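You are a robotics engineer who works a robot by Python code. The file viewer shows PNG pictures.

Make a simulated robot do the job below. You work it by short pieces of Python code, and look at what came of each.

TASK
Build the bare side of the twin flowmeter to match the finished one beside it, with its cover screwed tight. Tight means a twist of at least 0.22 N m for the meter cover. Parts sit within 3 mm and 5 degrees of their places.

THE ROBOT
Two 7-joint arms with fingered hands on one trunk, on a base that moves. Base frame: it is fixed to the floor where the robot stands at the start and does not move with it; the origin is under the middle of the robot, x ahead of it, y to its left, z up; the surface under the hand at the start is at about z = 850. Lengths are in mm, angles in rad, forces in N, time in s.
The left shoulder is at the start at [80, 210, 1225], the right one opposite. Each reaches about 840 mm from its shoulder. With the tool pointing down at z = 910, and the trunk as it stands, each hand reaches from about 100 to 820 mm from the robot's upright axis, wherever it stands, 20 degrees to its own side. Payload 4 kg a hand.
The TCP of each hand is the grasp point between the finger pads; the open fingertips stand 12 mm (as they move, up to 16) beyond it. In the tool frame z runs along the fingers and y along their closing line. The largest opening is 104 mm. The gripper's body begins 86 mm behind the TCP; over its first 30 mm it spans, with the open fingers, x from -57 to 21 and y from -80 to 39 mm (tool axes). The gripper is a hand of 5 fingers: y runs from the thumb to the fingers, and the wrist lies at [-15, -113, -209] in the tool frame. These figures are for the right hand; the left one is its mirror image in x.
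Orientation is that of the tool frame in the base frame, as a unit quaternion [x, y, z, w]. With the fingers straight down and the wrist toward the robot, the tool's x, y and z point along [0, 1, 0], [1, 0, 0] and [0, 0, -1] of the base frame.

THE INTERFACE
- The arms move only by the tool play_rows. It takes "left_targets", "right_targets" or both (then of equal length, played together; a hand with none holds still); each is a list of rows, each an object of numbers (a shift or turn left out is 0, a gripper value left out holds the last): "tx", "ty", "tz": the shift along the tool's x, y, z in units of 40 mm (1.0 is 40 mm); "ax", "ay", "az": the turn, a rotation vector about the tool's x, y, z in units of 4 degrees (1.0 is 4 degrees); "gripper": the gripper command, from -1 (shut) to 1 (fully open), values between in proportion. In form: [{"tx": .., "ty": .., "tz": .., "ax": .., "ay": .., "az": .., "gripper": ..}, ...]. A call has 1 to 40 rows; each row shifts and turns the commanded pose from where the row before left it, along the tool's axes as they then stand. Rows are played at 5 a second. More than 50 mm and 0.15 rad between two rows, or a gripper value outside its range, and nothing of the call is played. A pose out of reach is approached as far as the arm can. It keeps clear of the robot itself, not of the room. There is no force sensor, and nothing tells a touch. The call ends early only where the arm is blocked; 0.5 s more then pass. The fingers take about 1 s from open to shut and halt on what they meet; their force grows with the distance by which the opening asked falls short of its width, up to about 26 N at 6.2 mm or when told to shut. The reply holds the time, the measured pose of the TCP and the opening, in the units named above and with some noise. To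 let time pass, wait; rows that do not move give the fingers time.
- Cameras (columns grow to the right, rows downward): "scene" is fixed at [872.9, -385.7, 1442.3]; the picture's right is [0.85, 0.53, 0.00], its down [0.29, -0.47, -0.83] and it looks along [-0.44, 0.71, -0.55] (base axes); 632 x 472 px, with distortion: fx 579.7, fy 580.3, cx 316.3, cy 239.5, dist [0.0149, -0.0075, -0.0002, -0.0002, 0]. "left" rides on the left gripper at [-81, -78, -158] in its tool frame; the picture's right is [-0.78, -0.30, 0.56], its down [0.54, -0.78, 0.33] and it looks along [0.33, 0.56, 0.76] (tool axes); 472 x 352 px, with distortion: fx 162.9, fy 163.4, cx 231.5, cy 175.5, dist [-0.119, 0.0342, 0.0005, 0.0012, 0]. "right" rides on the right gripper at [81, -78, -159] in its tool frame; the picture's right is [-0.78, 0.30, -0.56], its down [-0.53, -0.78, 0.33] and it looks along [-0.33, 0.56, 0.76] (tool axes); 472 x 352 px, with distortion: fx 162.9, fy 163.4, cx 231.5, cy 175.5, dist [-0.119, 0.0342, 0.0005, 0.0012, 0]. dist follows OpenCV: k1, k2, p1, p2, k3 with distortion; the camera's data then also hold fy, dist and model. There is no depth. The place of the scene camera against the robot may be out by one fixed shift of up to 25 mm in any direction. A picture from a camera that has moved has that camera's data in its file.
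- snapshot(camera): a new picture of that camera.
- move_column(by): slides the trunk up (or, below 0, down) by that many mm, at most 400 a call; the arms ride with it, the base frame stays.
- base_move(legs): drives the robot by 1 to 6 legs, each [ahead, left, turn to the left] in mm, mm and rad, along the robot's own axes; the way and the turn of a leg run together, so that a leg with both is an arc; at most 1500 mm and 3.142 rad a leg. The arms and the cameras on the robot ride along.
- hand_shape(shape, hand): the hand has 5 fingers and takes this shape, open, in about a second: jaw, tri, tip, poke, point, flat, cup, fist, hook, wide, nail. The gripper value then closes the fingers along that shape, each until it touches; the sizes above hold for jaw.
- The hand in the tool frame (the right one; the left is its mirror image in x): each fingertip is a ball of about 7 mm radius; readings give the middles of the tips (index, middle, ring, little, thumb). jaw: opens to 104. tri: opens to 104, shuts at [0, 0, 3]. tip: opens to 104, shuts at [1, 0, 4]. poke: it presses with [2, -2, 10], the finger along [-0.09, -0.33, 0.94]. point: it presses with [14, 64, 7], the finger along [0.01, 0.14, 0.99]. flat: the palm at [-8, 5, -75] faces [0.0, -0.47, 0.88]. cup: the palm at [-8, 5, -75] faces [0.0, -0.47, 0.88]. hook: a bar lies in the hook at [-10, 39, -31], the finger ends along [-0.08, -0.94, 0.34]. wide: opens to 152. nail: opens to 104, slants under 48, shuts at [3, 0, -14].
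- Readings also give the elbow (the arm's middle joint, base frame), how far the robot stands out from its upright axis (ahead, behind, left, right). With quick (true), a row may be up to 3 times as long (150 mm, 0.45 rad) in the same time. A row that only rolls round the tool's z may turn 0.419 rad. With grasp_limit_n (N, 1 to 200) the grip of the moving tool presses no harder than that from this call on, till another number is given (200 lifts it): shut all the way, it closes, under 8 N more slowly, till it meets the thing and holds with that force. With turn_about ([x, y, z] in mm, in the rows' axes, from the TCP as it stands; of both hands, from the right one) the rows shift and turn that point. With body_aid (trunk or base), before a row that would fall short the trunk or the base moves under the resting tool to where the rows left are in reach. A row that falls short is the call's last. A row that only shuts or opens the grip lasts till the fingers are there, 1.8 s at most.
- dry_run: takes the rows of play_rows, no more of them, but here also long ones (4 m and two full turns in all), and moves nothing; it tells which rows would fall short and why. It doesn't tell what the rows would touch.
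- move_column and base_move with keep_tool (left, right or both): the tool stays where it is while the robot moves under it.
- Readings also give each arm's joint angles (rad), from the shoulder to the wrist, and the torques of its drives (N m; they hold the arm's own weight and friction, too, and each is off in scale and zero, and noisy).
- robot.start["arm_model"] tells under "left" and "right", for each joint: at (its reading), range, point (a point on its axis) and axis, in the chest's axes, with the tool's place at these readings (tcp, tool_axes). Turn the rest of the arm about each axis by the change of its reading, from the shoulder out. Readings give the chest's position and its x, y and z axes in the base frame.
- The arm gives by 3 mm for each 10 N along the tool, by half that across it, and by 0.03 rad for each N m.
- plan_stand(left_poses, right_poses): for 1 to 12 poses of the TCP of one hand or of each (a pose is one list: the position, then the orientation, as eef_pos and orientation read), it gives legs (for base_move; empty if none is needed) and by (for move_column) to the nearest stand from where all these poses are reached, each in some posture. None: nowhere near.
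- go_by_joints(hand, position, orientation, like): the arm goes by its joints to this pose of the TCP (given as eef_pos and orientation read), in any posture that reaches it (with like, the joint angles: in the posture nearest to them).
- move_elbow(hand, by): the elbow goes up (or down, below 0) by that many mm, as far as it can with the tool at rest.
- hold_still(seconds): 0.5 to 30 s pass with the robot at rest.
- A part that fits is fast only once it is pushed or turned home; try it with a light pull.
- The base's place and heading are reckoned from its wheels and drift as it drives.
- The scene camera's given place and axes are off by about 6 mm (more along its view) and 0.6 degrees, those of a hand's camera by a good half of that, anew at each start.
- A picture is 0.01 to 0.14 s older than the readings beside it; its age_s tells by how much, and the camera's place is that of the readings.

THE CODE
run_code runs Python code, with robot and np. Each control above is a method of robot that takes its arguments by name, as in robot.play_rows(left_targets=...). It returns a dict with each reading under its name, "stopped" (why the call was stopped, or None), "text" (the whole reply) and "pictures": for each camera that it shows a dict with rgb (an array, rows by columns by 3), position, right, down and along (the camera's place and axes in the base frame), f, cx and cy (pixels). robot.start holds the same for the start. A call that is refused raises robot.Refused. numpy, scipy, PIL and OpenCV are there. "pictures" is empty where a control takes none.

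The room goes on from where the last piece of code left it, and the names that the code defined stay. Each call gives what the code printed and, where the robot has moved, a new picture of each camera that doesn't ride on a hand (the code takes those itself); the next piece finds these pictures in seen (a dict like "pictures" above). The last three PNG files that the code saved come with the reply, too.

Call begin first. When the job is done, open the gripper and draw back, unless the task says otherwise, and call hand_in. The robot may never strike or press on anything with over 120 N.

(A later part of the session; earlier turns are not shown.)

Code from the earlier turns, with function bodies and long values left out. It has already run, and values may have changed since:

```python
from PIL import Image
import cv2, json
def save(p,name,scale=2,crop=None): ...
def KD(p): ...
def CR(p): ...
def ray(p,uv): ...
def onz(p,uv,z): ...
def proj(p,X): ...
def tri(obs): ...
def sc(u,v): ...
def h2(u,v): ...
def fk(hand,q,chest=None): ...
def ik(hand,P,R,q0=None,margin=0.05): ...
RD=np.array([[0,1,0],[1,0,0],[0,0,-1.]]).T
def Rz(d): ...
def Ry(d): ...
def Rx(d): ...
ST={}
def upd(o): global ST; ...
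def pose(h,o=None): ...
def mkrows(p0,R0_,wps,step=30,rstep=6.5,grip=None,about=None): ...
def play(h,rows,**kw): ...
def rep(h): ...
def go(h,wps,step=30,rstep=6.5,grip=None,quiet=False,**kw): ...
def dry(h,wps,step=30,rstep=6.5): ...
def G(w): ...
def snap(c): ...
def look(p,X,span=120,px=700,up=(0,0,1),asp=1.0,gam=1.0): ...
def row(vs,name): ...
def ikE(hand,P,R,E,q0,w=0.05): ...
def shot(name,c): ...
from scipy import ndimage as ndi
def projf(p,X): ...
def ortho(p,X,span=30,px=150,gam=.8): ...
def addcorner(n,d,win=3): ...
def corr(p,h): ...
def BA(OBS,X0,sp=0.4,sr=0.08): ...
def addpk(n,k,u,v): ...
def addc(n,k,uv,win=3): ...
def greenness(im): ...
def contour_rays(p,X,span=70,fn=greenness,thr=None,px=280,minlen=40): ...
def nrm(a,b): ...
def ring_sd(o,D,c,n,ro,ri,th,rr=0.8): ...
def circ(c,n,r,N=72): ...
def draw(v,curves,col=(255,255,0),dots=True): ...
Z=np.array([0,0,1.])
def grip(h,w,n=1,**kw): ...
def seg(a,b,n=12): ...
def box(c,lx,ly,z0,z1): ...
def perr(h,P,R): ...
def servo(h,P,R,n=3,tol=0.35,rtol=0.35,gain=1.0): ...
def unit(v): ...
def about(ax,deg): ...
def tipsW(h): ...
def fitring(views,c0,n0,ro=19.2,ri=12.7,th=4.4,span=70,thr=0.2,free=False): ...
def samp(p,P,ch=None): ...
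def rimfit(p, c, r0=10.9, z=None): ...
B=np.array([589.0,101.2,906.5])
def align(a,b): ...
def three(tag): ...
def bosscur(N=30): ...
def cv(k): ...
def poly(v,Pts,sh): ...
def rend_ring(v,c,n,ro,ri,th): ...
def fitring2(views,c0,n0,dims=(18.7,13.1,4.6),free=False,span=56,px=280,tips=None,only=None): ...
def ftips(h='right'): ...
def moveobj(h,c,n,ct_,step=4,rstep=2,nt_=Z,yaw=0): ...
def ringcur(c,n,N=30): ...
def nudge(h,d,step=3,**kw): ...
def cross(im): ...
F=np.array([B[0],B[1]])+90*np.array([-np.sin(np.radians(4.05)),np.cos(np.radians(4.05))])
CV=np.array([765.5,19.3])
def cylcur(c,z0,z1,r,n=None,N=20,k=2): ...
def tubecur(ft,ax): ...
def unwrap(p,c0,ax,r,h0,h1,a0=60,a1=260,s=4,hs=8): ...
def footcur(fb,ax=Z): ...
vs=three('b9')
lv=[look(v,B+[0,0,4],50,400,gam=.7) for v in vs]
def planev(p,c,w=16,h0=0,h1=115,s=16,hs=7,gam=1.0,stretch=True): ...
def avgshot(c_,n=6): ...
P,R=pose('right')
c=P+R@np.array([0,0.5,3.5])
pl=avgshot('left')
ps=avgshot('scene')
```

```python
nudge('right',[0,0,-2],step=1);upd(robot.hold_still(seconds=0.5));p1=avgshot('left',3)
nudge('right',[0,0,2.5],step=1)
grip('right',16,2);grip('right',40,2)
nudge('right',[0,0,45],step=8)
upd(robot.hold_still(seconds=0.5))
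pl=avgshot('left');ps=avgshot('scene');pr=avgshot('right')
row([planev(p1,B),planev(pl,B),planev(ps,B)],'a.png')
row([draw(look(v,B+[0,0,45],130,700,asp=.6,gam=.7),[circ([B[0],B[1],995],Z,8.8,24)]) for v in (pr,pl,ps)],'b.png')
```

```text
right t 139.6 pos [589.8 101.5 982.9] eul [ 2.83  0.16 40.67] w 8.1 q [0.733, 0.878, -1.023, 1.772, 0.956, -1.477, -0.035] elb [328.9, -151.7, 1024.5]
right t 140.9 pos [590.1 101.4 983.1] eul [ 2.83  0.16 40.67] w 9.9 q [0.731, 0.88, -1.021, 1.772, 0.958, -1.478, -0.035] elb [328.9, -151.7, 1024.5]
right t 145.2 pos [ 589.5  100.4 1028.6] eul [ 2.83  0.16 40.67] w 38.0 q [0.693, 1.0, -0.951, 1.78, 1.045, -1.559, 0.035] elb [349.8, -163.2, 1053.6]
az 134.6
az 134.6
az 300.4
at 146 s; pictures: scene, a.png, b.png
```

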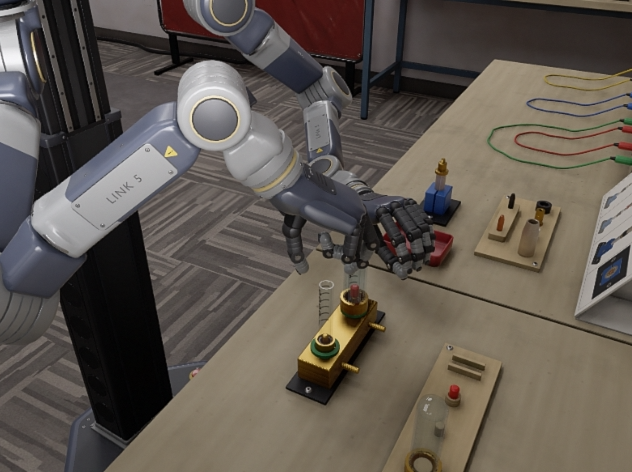

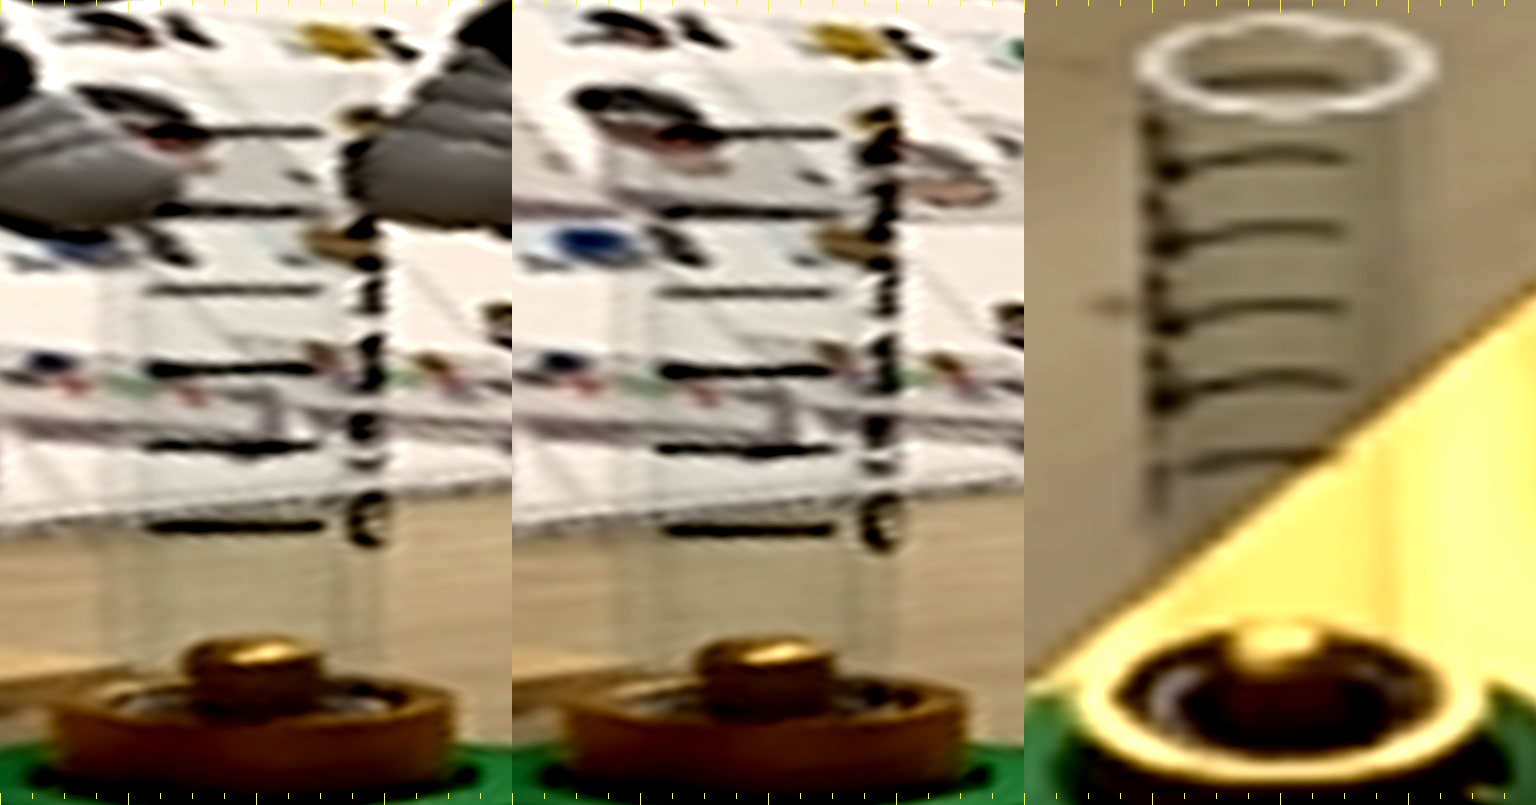

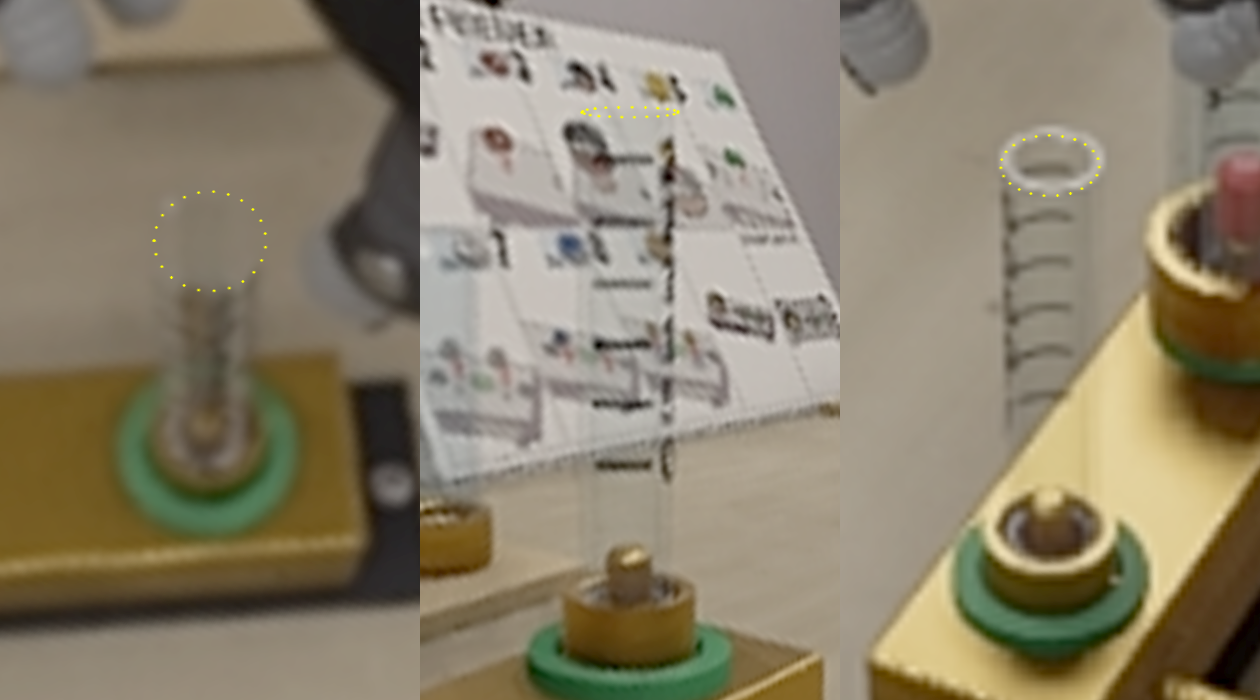

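```python
TT=np.array([589.4,101.5,995.5])
RF=Rz(40)@RD
go('right',[((600,100,1045),RF),((720,130,1030),RF)],step=20)
upd(robot.hand_shape(shape='tip',hand='right'));grip('right',30)
FL=np.array([757.4,133.4])
PF=np.array([*FL,880.0+3.7])-RF@np.array([0,-0.5,0])
go('right',[(PF+[0,0,100],RF),(PF+[0,0,22],RF)],step=15)
vs=three('c1');P,R=pose('right');print(P-PF,ST['right_fingertips'])
def fltcur(c,n=Z): return [circ(np.array(c)+n*h,n,5.5,20) for h in (-9,7.5)]
cur=fltcur([*FL,875.5])+[circ([*FL,870],Z,8,20),tipsW('right')[[0,4]]]
row([draw(look(v,(*FL,885),70,560,gam=.7),cur) for v in vs],'a.png')
row([draw(look(cv(k),(*FL,875),40,330,gam=.7),cur[:3]) for k in ('r5','r7','r9','r10','a6s')],'b.png')
```

```text
right t 147.8 pos [ 720.3  131.8 1030.1] eul [-0.19  0.42 40.1 ] w 38.0 q [0.387, 1.206, -0.904, 1.211, 1.021, -1.363, -0.134] elb [421.1, -104.8, 1103.5]
right t 153.1 pos [758.7 132.7 906.3] eul [-0.26  0.01 40.1 ] w 31.7 q [0.304, 1.061, -0.937, 0.927, 0.984, -1.07, -0.333] elb [410.9, -81.7, 1064.8]
[ 0.92 -1.22 23.  ] [[-0.3, 22.7, 4.2], [-9.2, -3.3, -47.1], [-24.7, -6.4, -56.0], [-36.1, -8.7, -61.4], [0.0, -22.1, 3.1]]
at 154 s; pictures: scene, a.png, b.png
```

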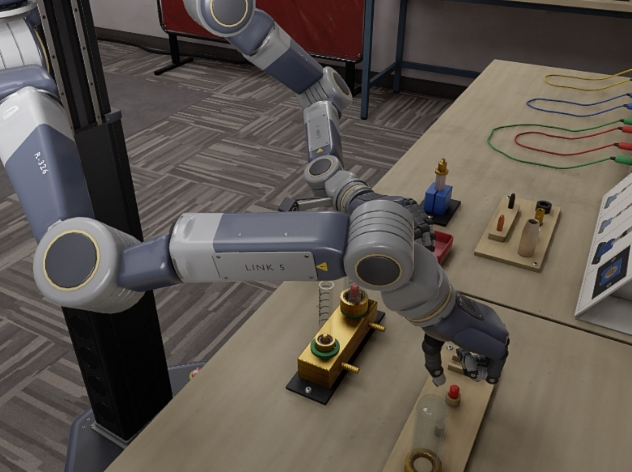

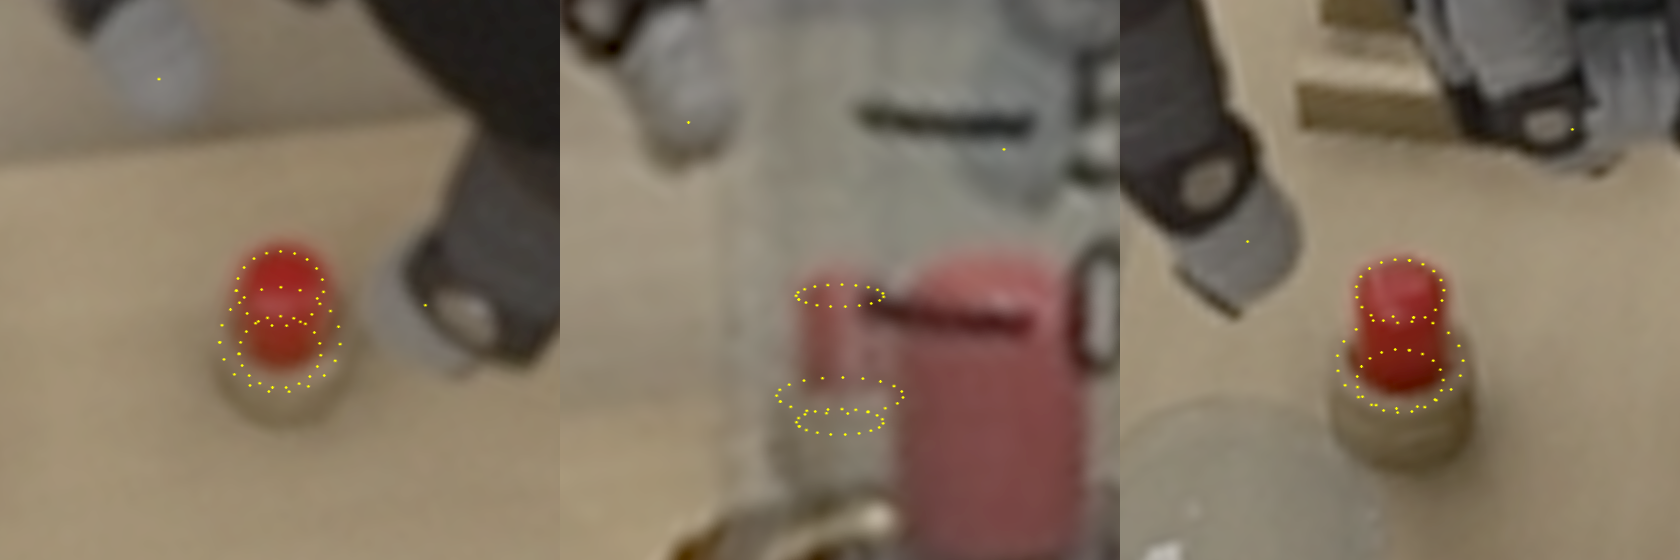

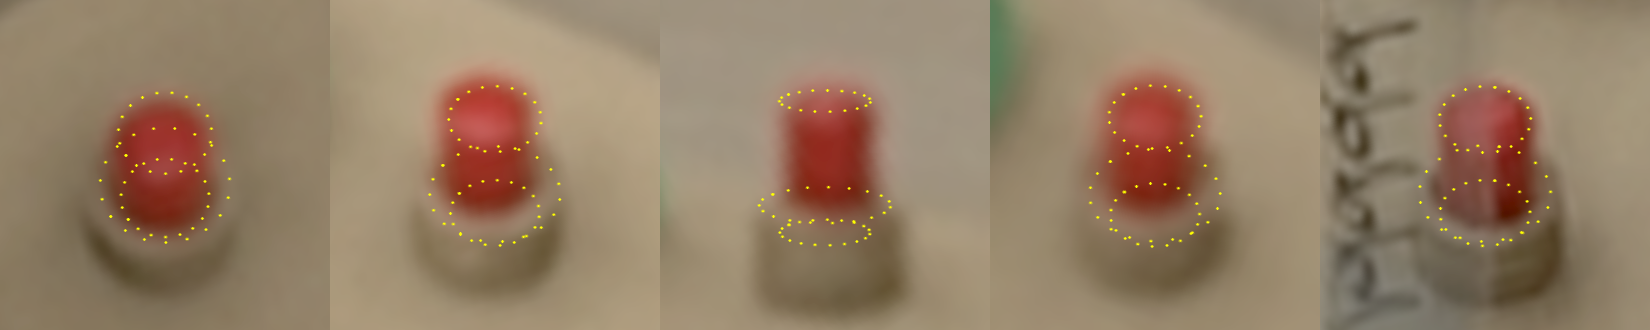

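```python
nudge('right',[-0.8,1.0,-22.5],step=4)
grip('right',20,2)
vs=three('c2');P,R=pose('right');print(P-PF,R.T@(P-PF),ST['right_fingertips'])
T=tipsW('right');cur=fltcur([*FL,875.5])+[circ([*FL,870],Z,8,20)]
row([draw(draw(look(v,(*FL,880),60,560,gam=.7),cur),[seg(T[0],T[4],15)],(0,255,255)) for v in vs],'a.png')
```

```text
right t 155.2 pos [758.6 133.9 884.3] eul [-0.26  0.01 40.1 ] w 31.7 q [0.3, 1.035, -0.962, 0.894, 0.993, -1.014, -0.356] elb [406.7, -79.9, 1062.8]
[0.82 0.28 0.9 ] [-0.32  0.81 -0.9 ] [[1.2, 17.6, 3.9], [-9.2, -3.3, -47.1], [-24.7, -6.4, -56.0], [-36.9, -8.2, -62.2], [0.6, -17.8, 3.1]]
at 157 s; pictures: scene, a.png
```

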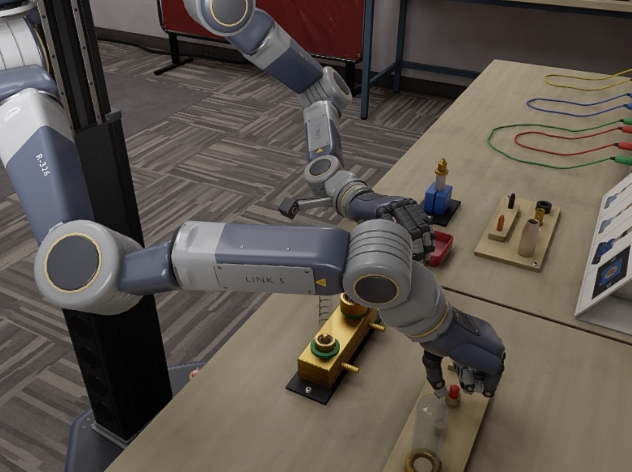

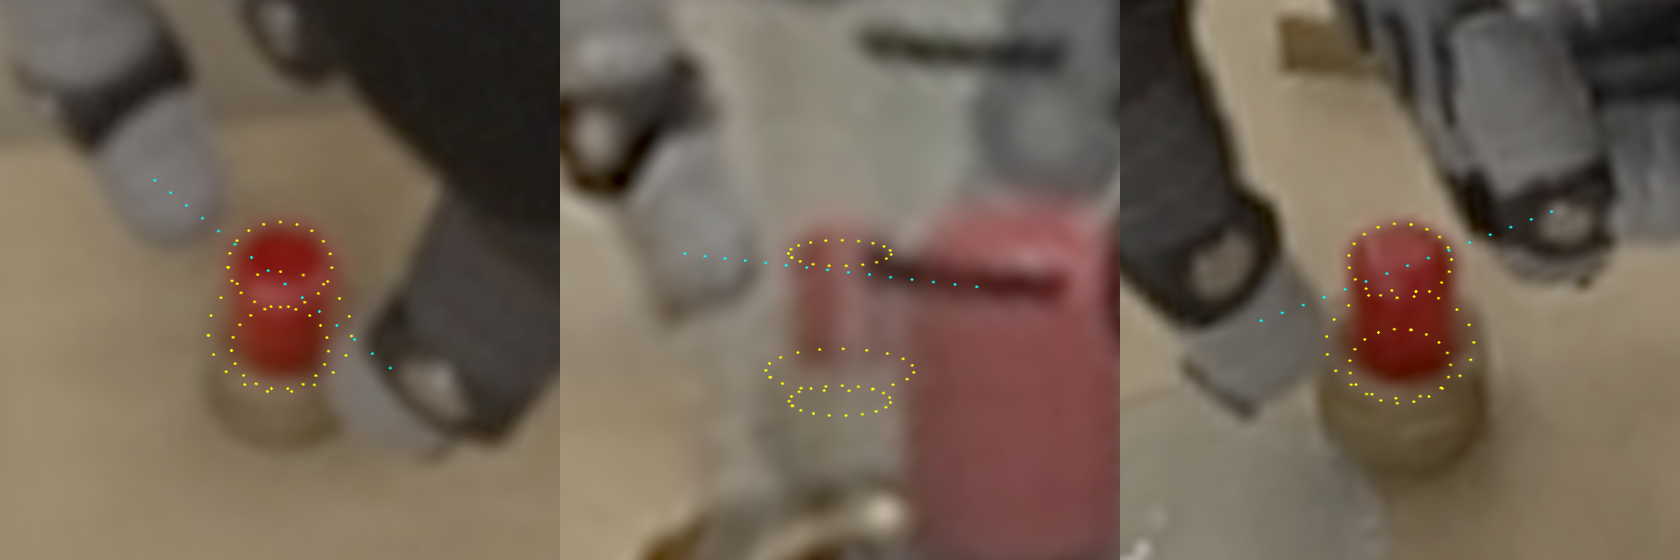

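```python
nudge('right',[-0.3,-0.6,-1.2],step=1)
grip('right',None,5,grasp_limit_n=5);print(ST['right_width'],ST['right_fingertips'])
vs0=three('c3')
nudge('right',[0,0,20],step=3)
vs=three('c4');print(ST['right_width'],ST['right_fingertips'])
Image.fromarray(np.vstack([np.hstack([draw(look(v,(*FL,885),70,450,gam=.7),cur)['rgb'] for v in w]) for w in (vs0,vs)])).save('a.png')
```

```text
right t 157.8 pos [758.3 133.5 883.2] eul [-0.31 -0.14 40.1 ] w 18.6 q [0.302, 1.03, -0.962, 0.897, 0.99, -1.012, -0.356] elb [405.0, -80.0, 1061.5]
6.0 [[1.5, 10.4, 4.0], [-9.0, -3.2, -55.7], [-25.1, -6.2, -63.8], [-36.5, -6.1, -69.0], [0.6, -11.1, 2.5]]
right t 162.0 pos [757.  132.9 902.9] eul [-0.31 -0.14 40.1 ] w 6.0 q [0.309, 1.058, -0.951, 0.929, 0.99, -1.056, -0.332] elb [408.6, -82.0, 1066.0]
6.0 [[1.5, 10.4, 4.0], [-7.9, -1.7, -56.6], [-25.4, -5.4, -63.6], [-36.5, -6.1, -69.0], [0.6, -11.1, 2.5]]
at 163 s; pictures: scene, a.png
```

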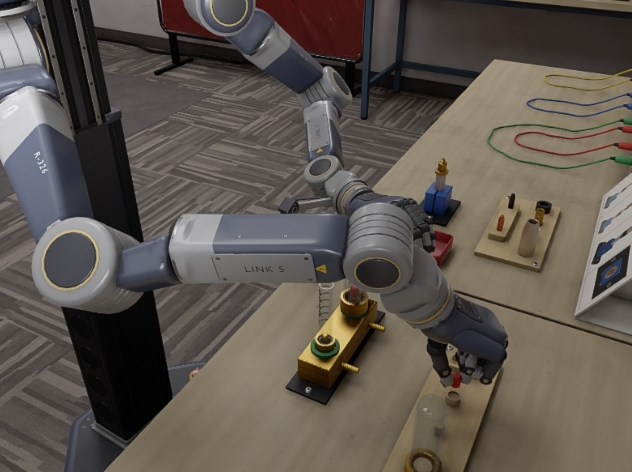

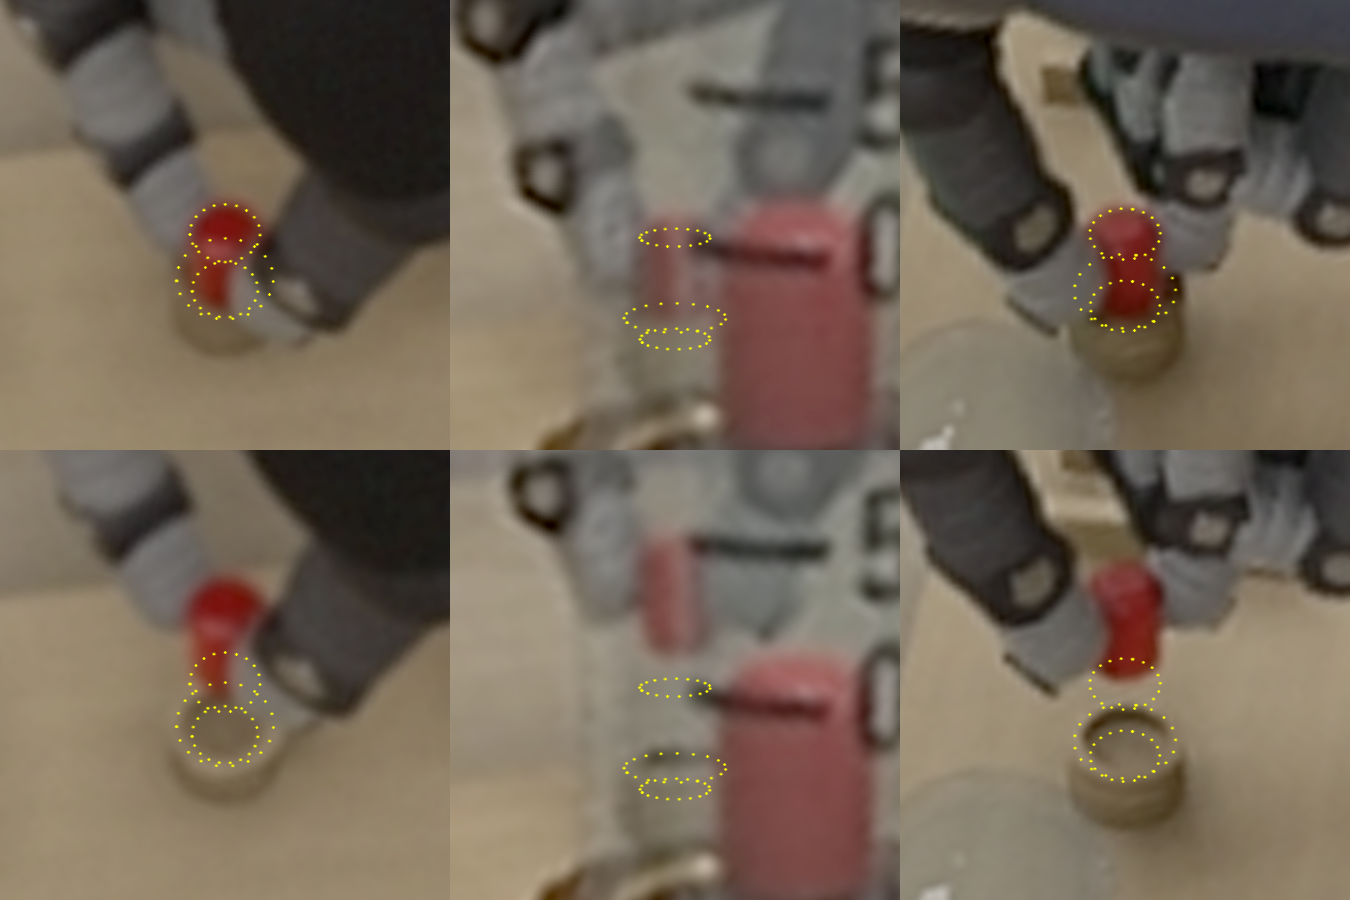

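```python
P,R=pose('right')
go('right',[((P[0],P[1]-10,1040),RF),((TT[0],TT[1],1040),RF)],step=15)
nudge('right',[0,0,-18],step=4)
vs=three('c5');P,R=pose('right');print(ST['right_width'],ST['right_fingertips'])
fc=P+R@np.array([0.8,0,6.5])
lv=[look(v,TT+[0,0,10],50,560,gam=.7) for v in vs]
def mouthcur(): return [circ(TT,Z,8.9,24),circ(TT,Z,6.9,24)]
row([draw(draw(v,fltcur(fc)),mouthcur(),(0,255,255)) for v in lv],'a.png');print(fc)
```

```text
right t 167.3 pos [ 590.5  101.9 1040.1] eul [-0.26 -0.25 39.95] w 5.8 q [0.675, 1.028, -0.949, 1.81, 1.009, -1.573, 0.068] elb [357.1, -157.9, 1059.1]
right t 168.7 pos [ 589.3  101.5 1022.1] eul [-0.31 -0.15 39.95] w 5.8 q [0.689, 0.981, -0.977, 1.813, 0.974, -1.546, 0.047] elb [349.6, -156.1, 1050.8]
5.8 [[1.5, 10.4, 4.0], [-7.9, -1.7, -56.6], [-24.9, -4.5, -64.0], [-36.5, -6.1, -69.0], [0.6, -11.1, 2.5]]
[ 588.71  102.31 1015.6 ]
at 169 s; pictures: scene, a.png
```

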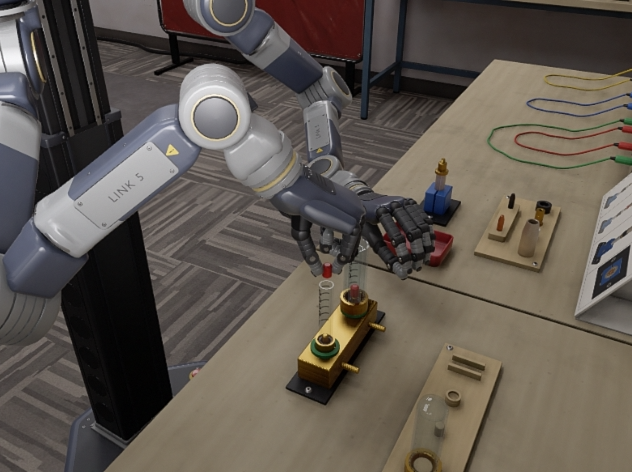

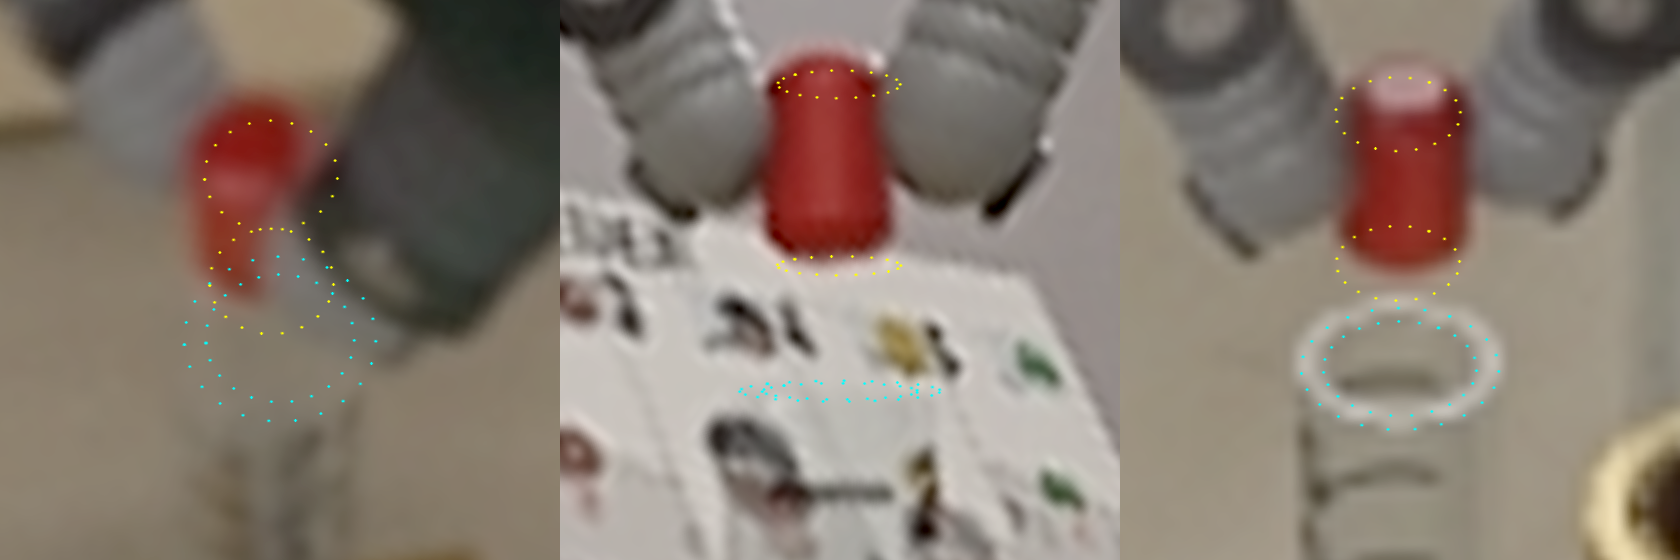

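```python
def redness(im):
    im=im.astype(float);return (im[...,0]-im[...,1])/(im.sum(-1)/3+15)
def fltpos(vs,c0):
    ob=[]
    for v in vs[1:]:
        l_=look(v,c0,36,360);g=ndi.gaussian_filter(redness(l_['rgb']),1.5);m=g>0.3
        lab,n_=ndi.label(m);sz=ndi.sum(m,lab,range(1,n_+1));m=ndi.binary_fill_holes(lab==1+np.argmax(sz))
        ys,xs=np.nonzero(m);low=ys>np.percentile(ys,55)
        ob.append((l_,(xs[low].mean(),np.percentile(ys,99.7))));print(xs[low].mean(),ys.min(),ys.max())
    return ob
X,e=tri([(lv[1],(268,153.5)),(lv[2],(287,166))]);print(X,e)
print(tri([(lv[1],(268,153.5)),(lv[2],(287,166)),(lv[0],(250,200))]))
d=TT+[0,0,11.2]-X;print(d)
nudge('right',d,step=1.5)
vs=three('c6')
lv=[look(v,TT+[0,0,8],40,560,gam=.7) for v in vs]
def fltcur(c,n=Z): return [circ(np.array(c)+n*h,n,r_,20) for h,r_ in ((-9,4),(-7.5,5.6),(7.5,5.6),(9,4))]
row([draw(draw(v,fltcur(TT+[0,0,11.2])),mouthcur(),(0,255,255)) for v in lv],'a.png')
```

```text
[ 588.95  103.49 1016.64] [[-0.6, -0.3], [-0.5, 0.3]]
(array([ 589.55,  103.38, 1017.04]), [[-4.5, -3.6], [4.7, -0.7], [7.3, 7.5]])
[ 0.45 -1.99 -9.94]
right t 170.9 pos [ 590.   100.9 1012.3] eul [-0.16 -0.2  40.05] w 5.8 q [0.716, 0.967, -1.011, 1.813, 0.97, -1.515, 0.033] elb [343.5, -162.1, 1044.0]
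at 171 s; pictures: scene, a.png
```

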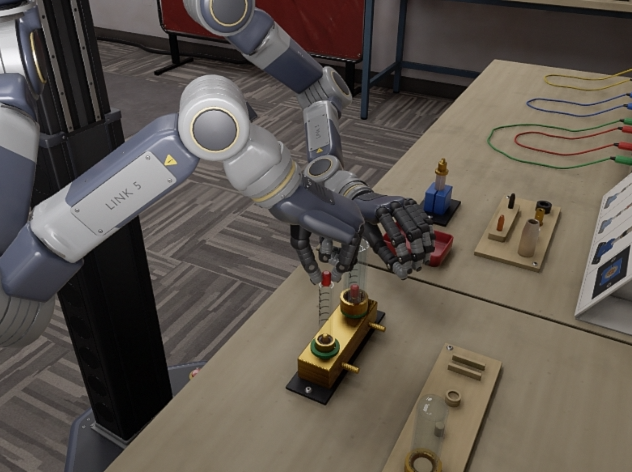

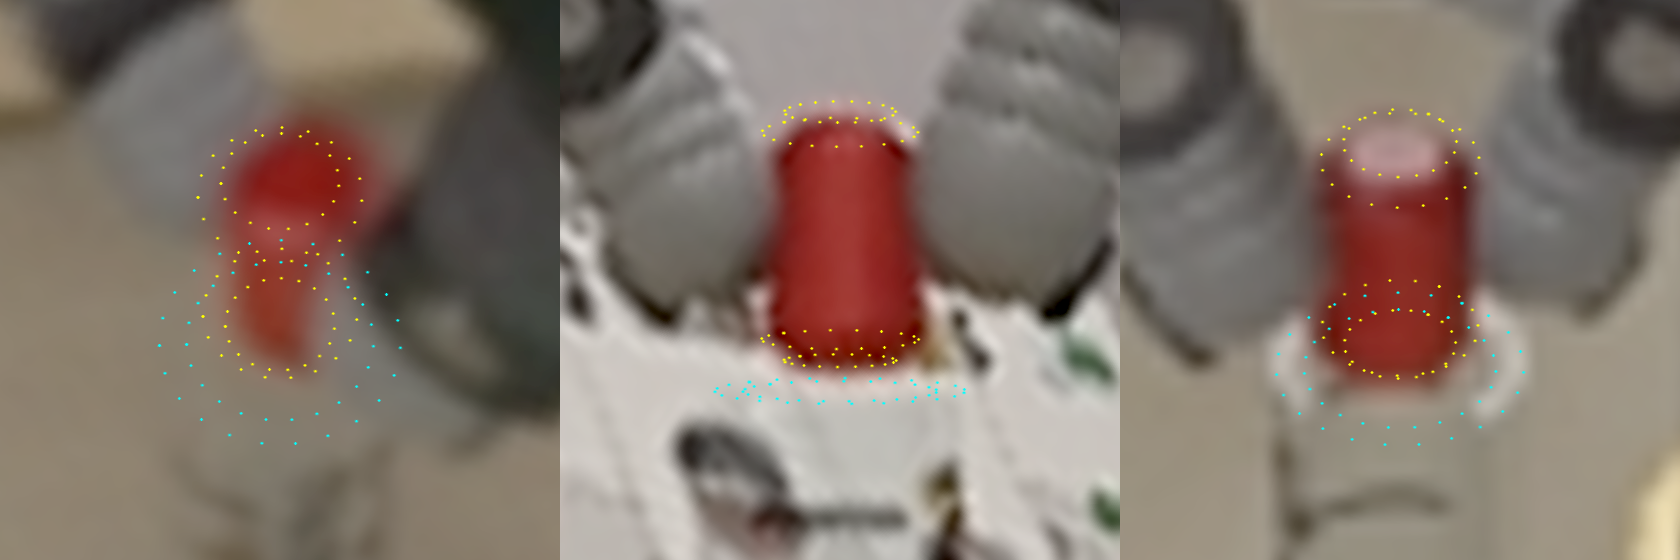

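```python
nudge('right',[0.1,0.3,-4.7],step=1)
vs=three('c7')
lv=[look(v,TT+[0,0,4],40,560,gam=.7) for v in vs]
row([draw(v,mouthcur(),(0,255,255)) for v in lv],'a.png')
```

```text
right t 172.7 pos [ 591.4   99.9 1008.2] eul [-0.16 -0.2  40.05] w 5.8 q [0.717, 0.956, -1.018, 1.81, 0.96, -1.506, 0.028] elb [341.0, -158.5, 1041.3]
at 173 s; pictures: scene, a.png
```

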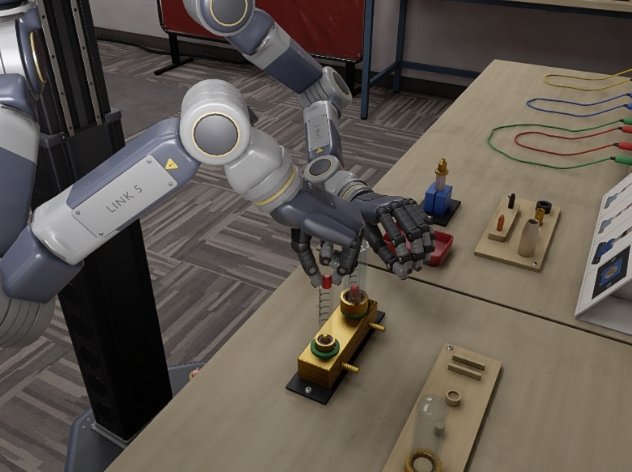

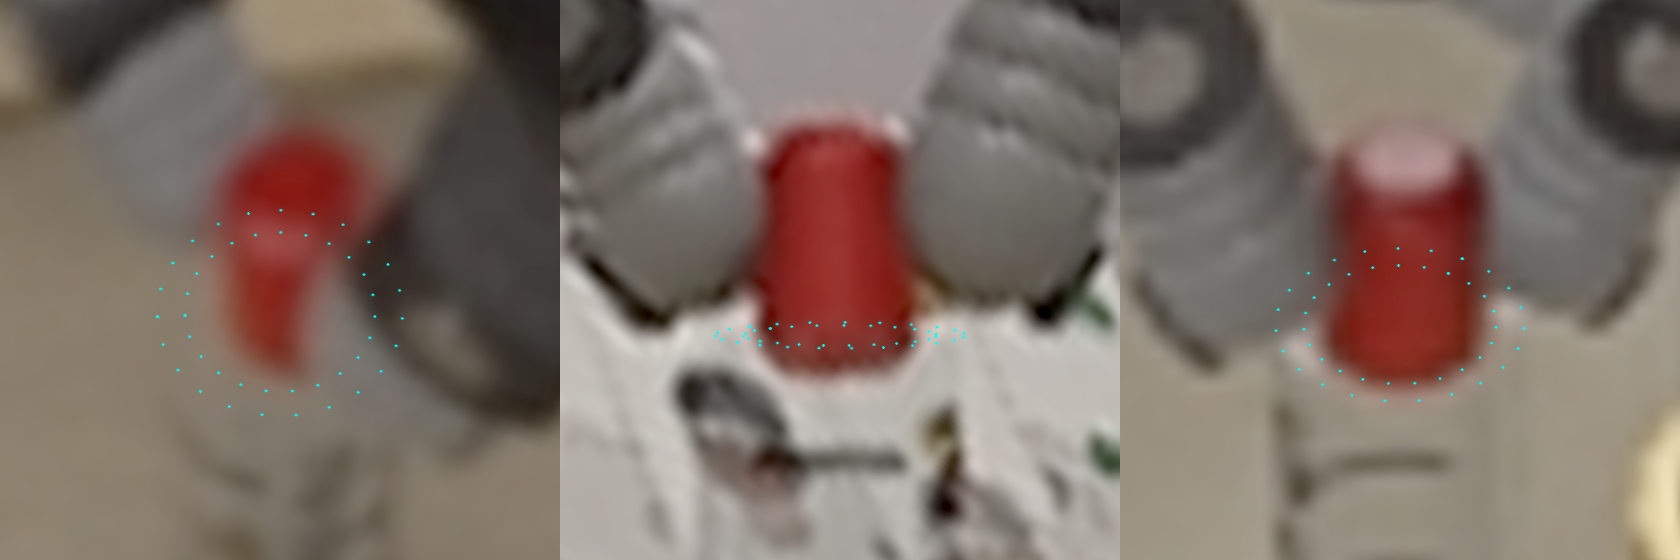

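```python
nudge('right',[-0.2,-0.2,-1.2],step=1)
grip('right',17,3);print(ST['right_width'])
vs=three('c8')
row([look(v,B+[0,0,50],140,700,asp=.7,gam=.7) for v in vs],'a.png')
```

```text
right t 173.8 pos [ 592.8   99.9 1006.2] eul [-0.16 -0.2  40.05] w 5.8 q [0.719, 0.951, -1.021, 1.81, 0.956, -1.503, 0.026] elb [340.2, -161.0, 1042.0]
16.2
at 176 s; pictures: scene, a.png
```

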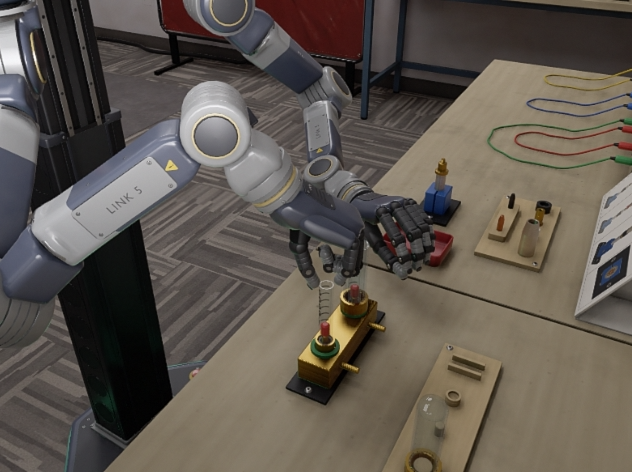

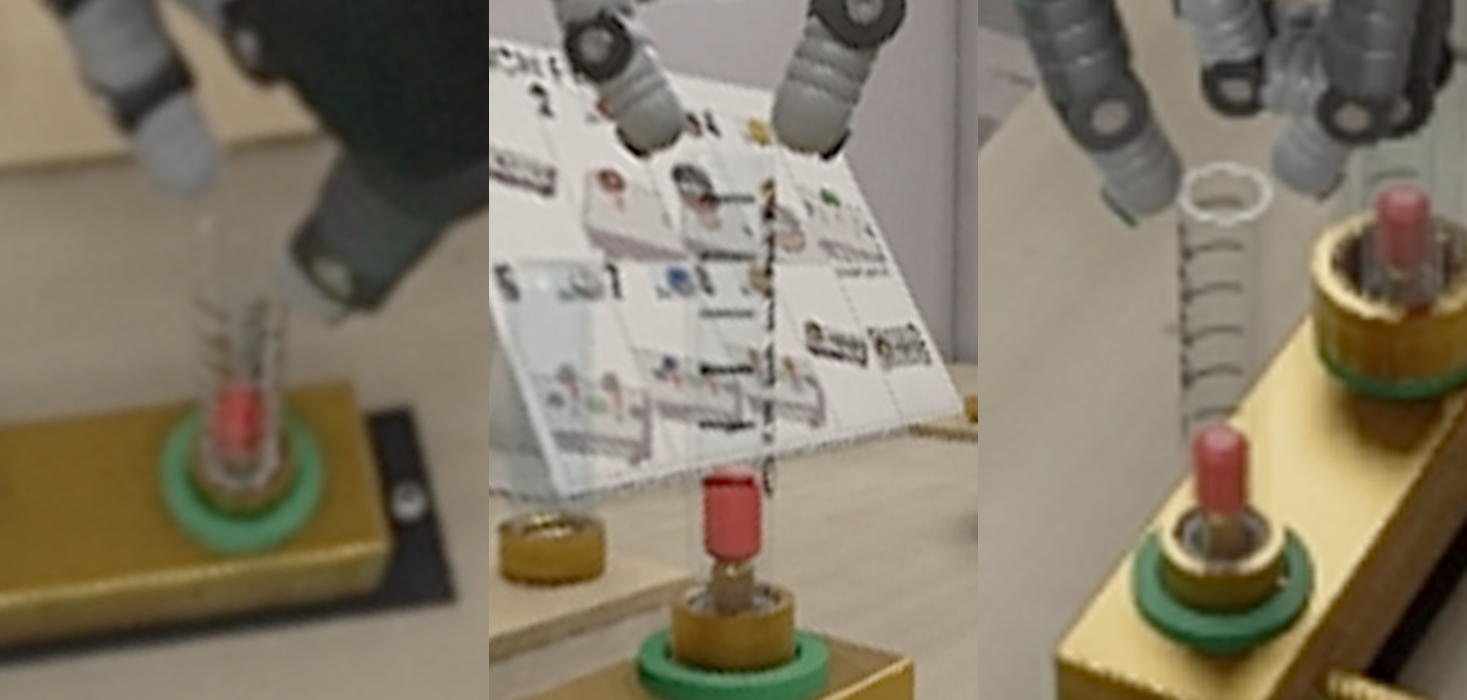

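```python
grip('right',30,1)
nudge('right',[0,0,40],step=8)
RC=Rz(35)@RD
go('right',[((680,40,1050),RC)],step=20)
upd(robot.hand_shape(shape='tri',hand='right'));grip('right',56,grasp_limit_n=12)
PC=np.array([*CV,958.0])-RC@np.array([0,1.3,0])
go('right',[(PC+[0,0,80],RC),(PC+[0,0,40],RC)],step=15)
vs=three('d1');P,R=pose('right');print(P-PC,ST['right_fingertips'])
def covcur(b,n=Z): return [circ(np.array(b)+n*h,n,r_,24) for h,r_ in ((0,19.5),(19,19.5),(19,13),(60,15.5),(106,15.5),(117,3))]
cur=covcur([*CV,860])+[tipsW('right')[[0,1,4]]]
row([draw(look(v,(*CV,930),180,750,asp=.7,gam=.7),cur) for v in vs],'a.png')
```

```text
right t 178.3 pos [ 592.2  101.  1045.9] eul [-0.26 -0.25 40.05] w 30.0 q [0.674, 1.051, -0.941, 1.803, 1.028, -1.581, 0.073] elb [362.1, -160.1, 1065.9]
right t 179.9 pos [ 678.3   39.1 1049.2] eul [ 0.51  0.01 34.82] w 30.0 q [0.651, 1.157, -0.874, 1.438, 1.068, -1.487, -0.12] elb [374.8, -165.1, 1091.8]
right t 184.7 pos [765.1  18.9 998.9] eul [-0.05  0.1  34.97] w 55.5 q [0.503, 1.203, -0.859, 0.979, 1.073, -1.278, -0.384] elb [407.1, -135.2, 1103.4]
[ 0.56  0.55 41.  ] [[7.7, 35.5, 3.6], [-9.3, 34.9, 4.0], [-24.6, -6.9, -55.6], [-36.5, -8.3, -61.6], [0.1, -35.5, 3.1]]
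at 185 s; pictures: scene, a.png
```

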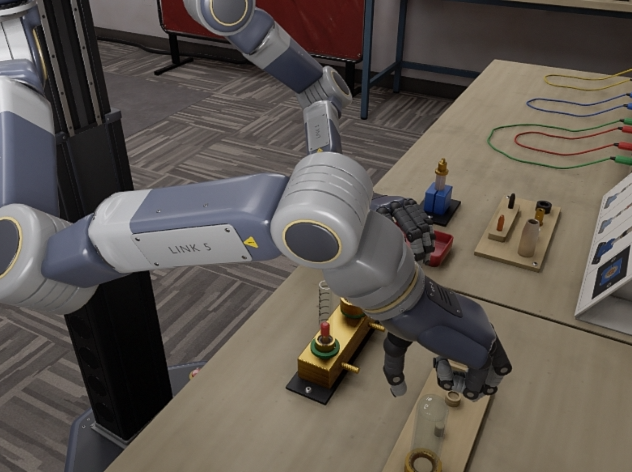

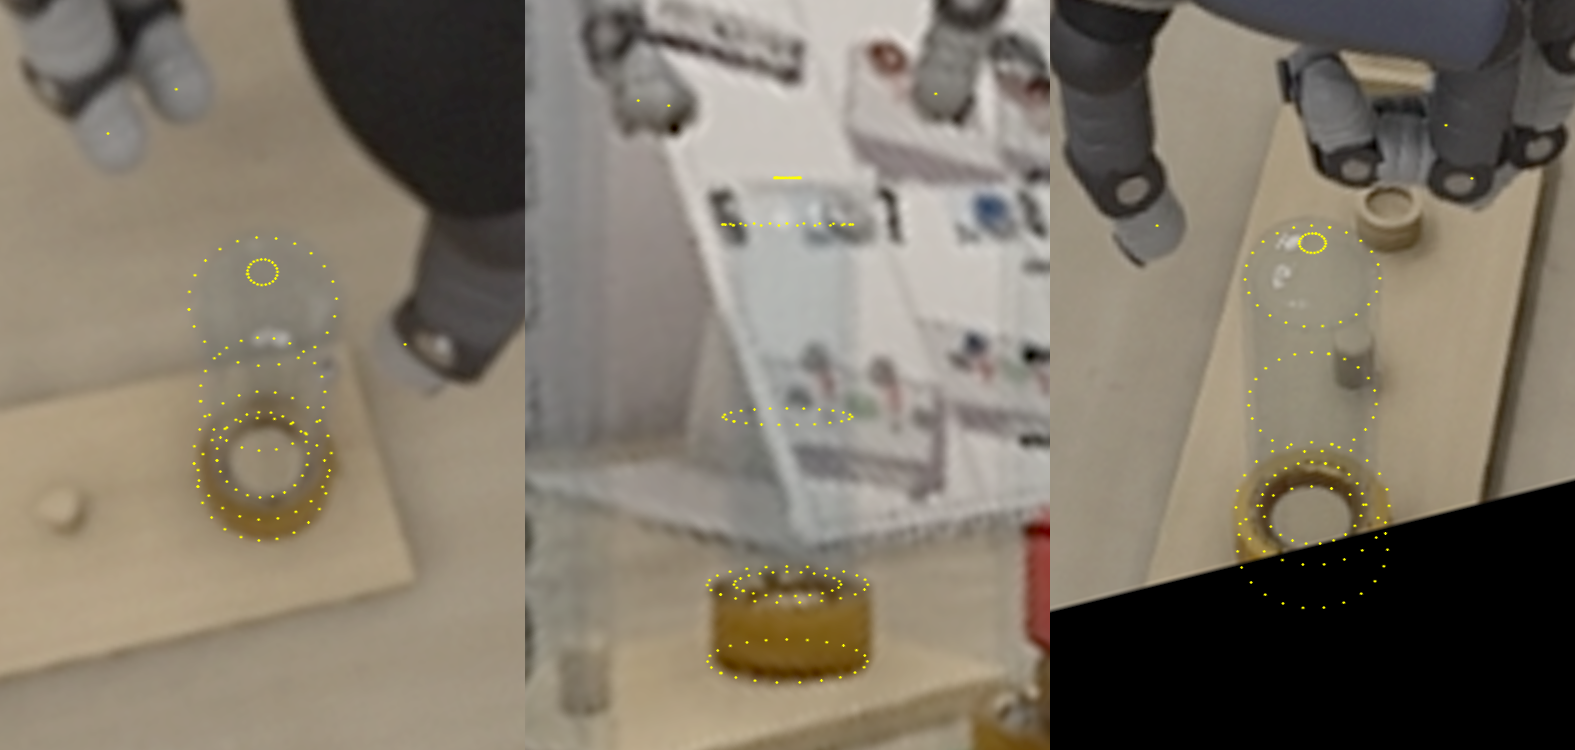

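```python
nudge('right',[-0.6,-1.0,-42],step=7)
grip('right',38,2);P,R=pose('right');print(P-PC,ST['right_fingertips'])
grip('right',None,4,grasp_limit_n=12);print(ST['right_width'],ST['right_fingertips'])
vs=three('d2');P,R=pose('right');print(P-PC)
cur=covcur([*CV,860])+[tipsW('right')[[0,1,4]]]
row([draw(look(v,(*CV,925),160,750,asp=.7,gam=.7),cur) for v in vs],'a.png')
```

```text
right t 186.8 pos [765.2  16.3 957.7] eul [ 0.05  0.15 34.82] w 55.5 q [0.501, 1.127, -0.869, 0.956, 1.045, -1.208, -0.428] elb [397.4, -131.5, 1084.0]
[ 0.76 -2.15  0.1 ] [[7.8, 26.9, 4.0], [-8.7, 25.6, 4.0], [-24.6, -6.9, -55.6], [-36.4, -8.3, -61.0], [0.5, -26.8, 3.1]]
24.4 [[8.9, 19.6, 3.1], [-8.9, 18.7, 3.9], [-25.0, -6.4, -62.5], [-36.4, -7.3, -68.1], [-0.2, -20.0, 3.5]]
[ 0.76 -2.05  0.1 ]
at 191 s; pictures: scene, a.png
```

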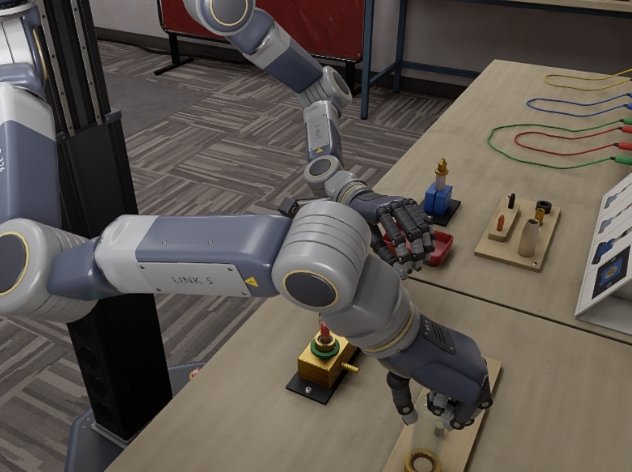

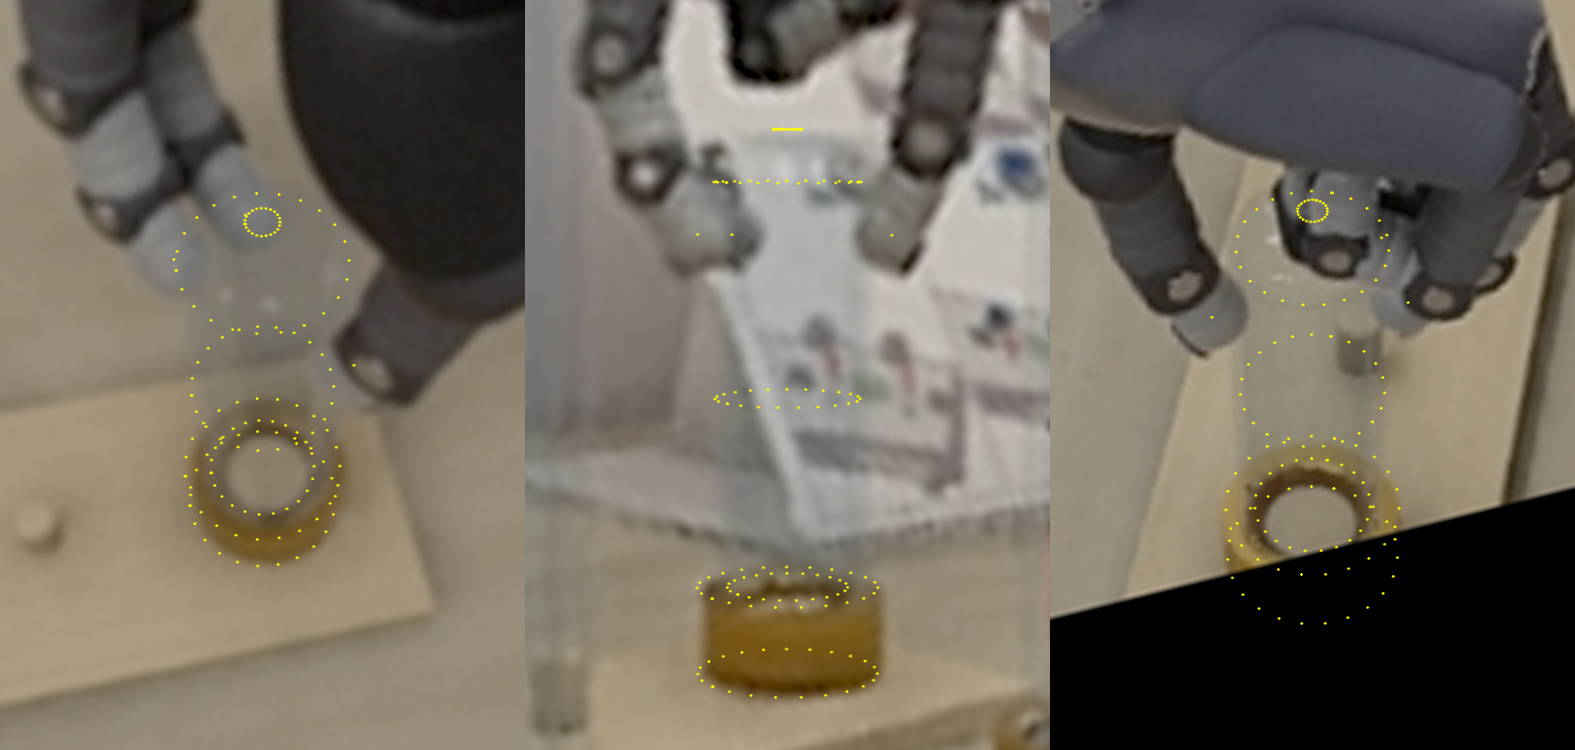

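```python
nudge('right',[0,0.3,26],step=3)
vs=three('d3');print(ST['right_width'])
row([look(v,(*CV,940),180,600,asp=.7,gam=.7) for v in vs],'a.png')
RC2=Rz(50)@RD
PO=np.array([B[0],B[1],1110.])-RC2@np.array([0,1.3,0])
wp=[((720,30,1080),RC),((660,60,1112),RC2),(PO,RC2)]
dry('right',wp,step=15)
```

```text
right t 192.7 pos [766.1  18.4 981.8] eul [ 0.05  0.15 34.87] w 24.8 q [0.496, 1.169, -0.85, 0.969, 1.052, -1.257, -0.405] elb [403.5, -132.5, 1095.3]
24.8
19 every row is in reach
right fingertips at the last pose, as now bent (base frame): [[592.0, 120.0, 1107.0], [605.0, 107.0, 1107.0], [604.0, 79.0, 1177.0], [611.0, 71.0, 1182.0], [573.0, 84.0, 1108.0]]
at 193 s; pictures: scene, a.png
```

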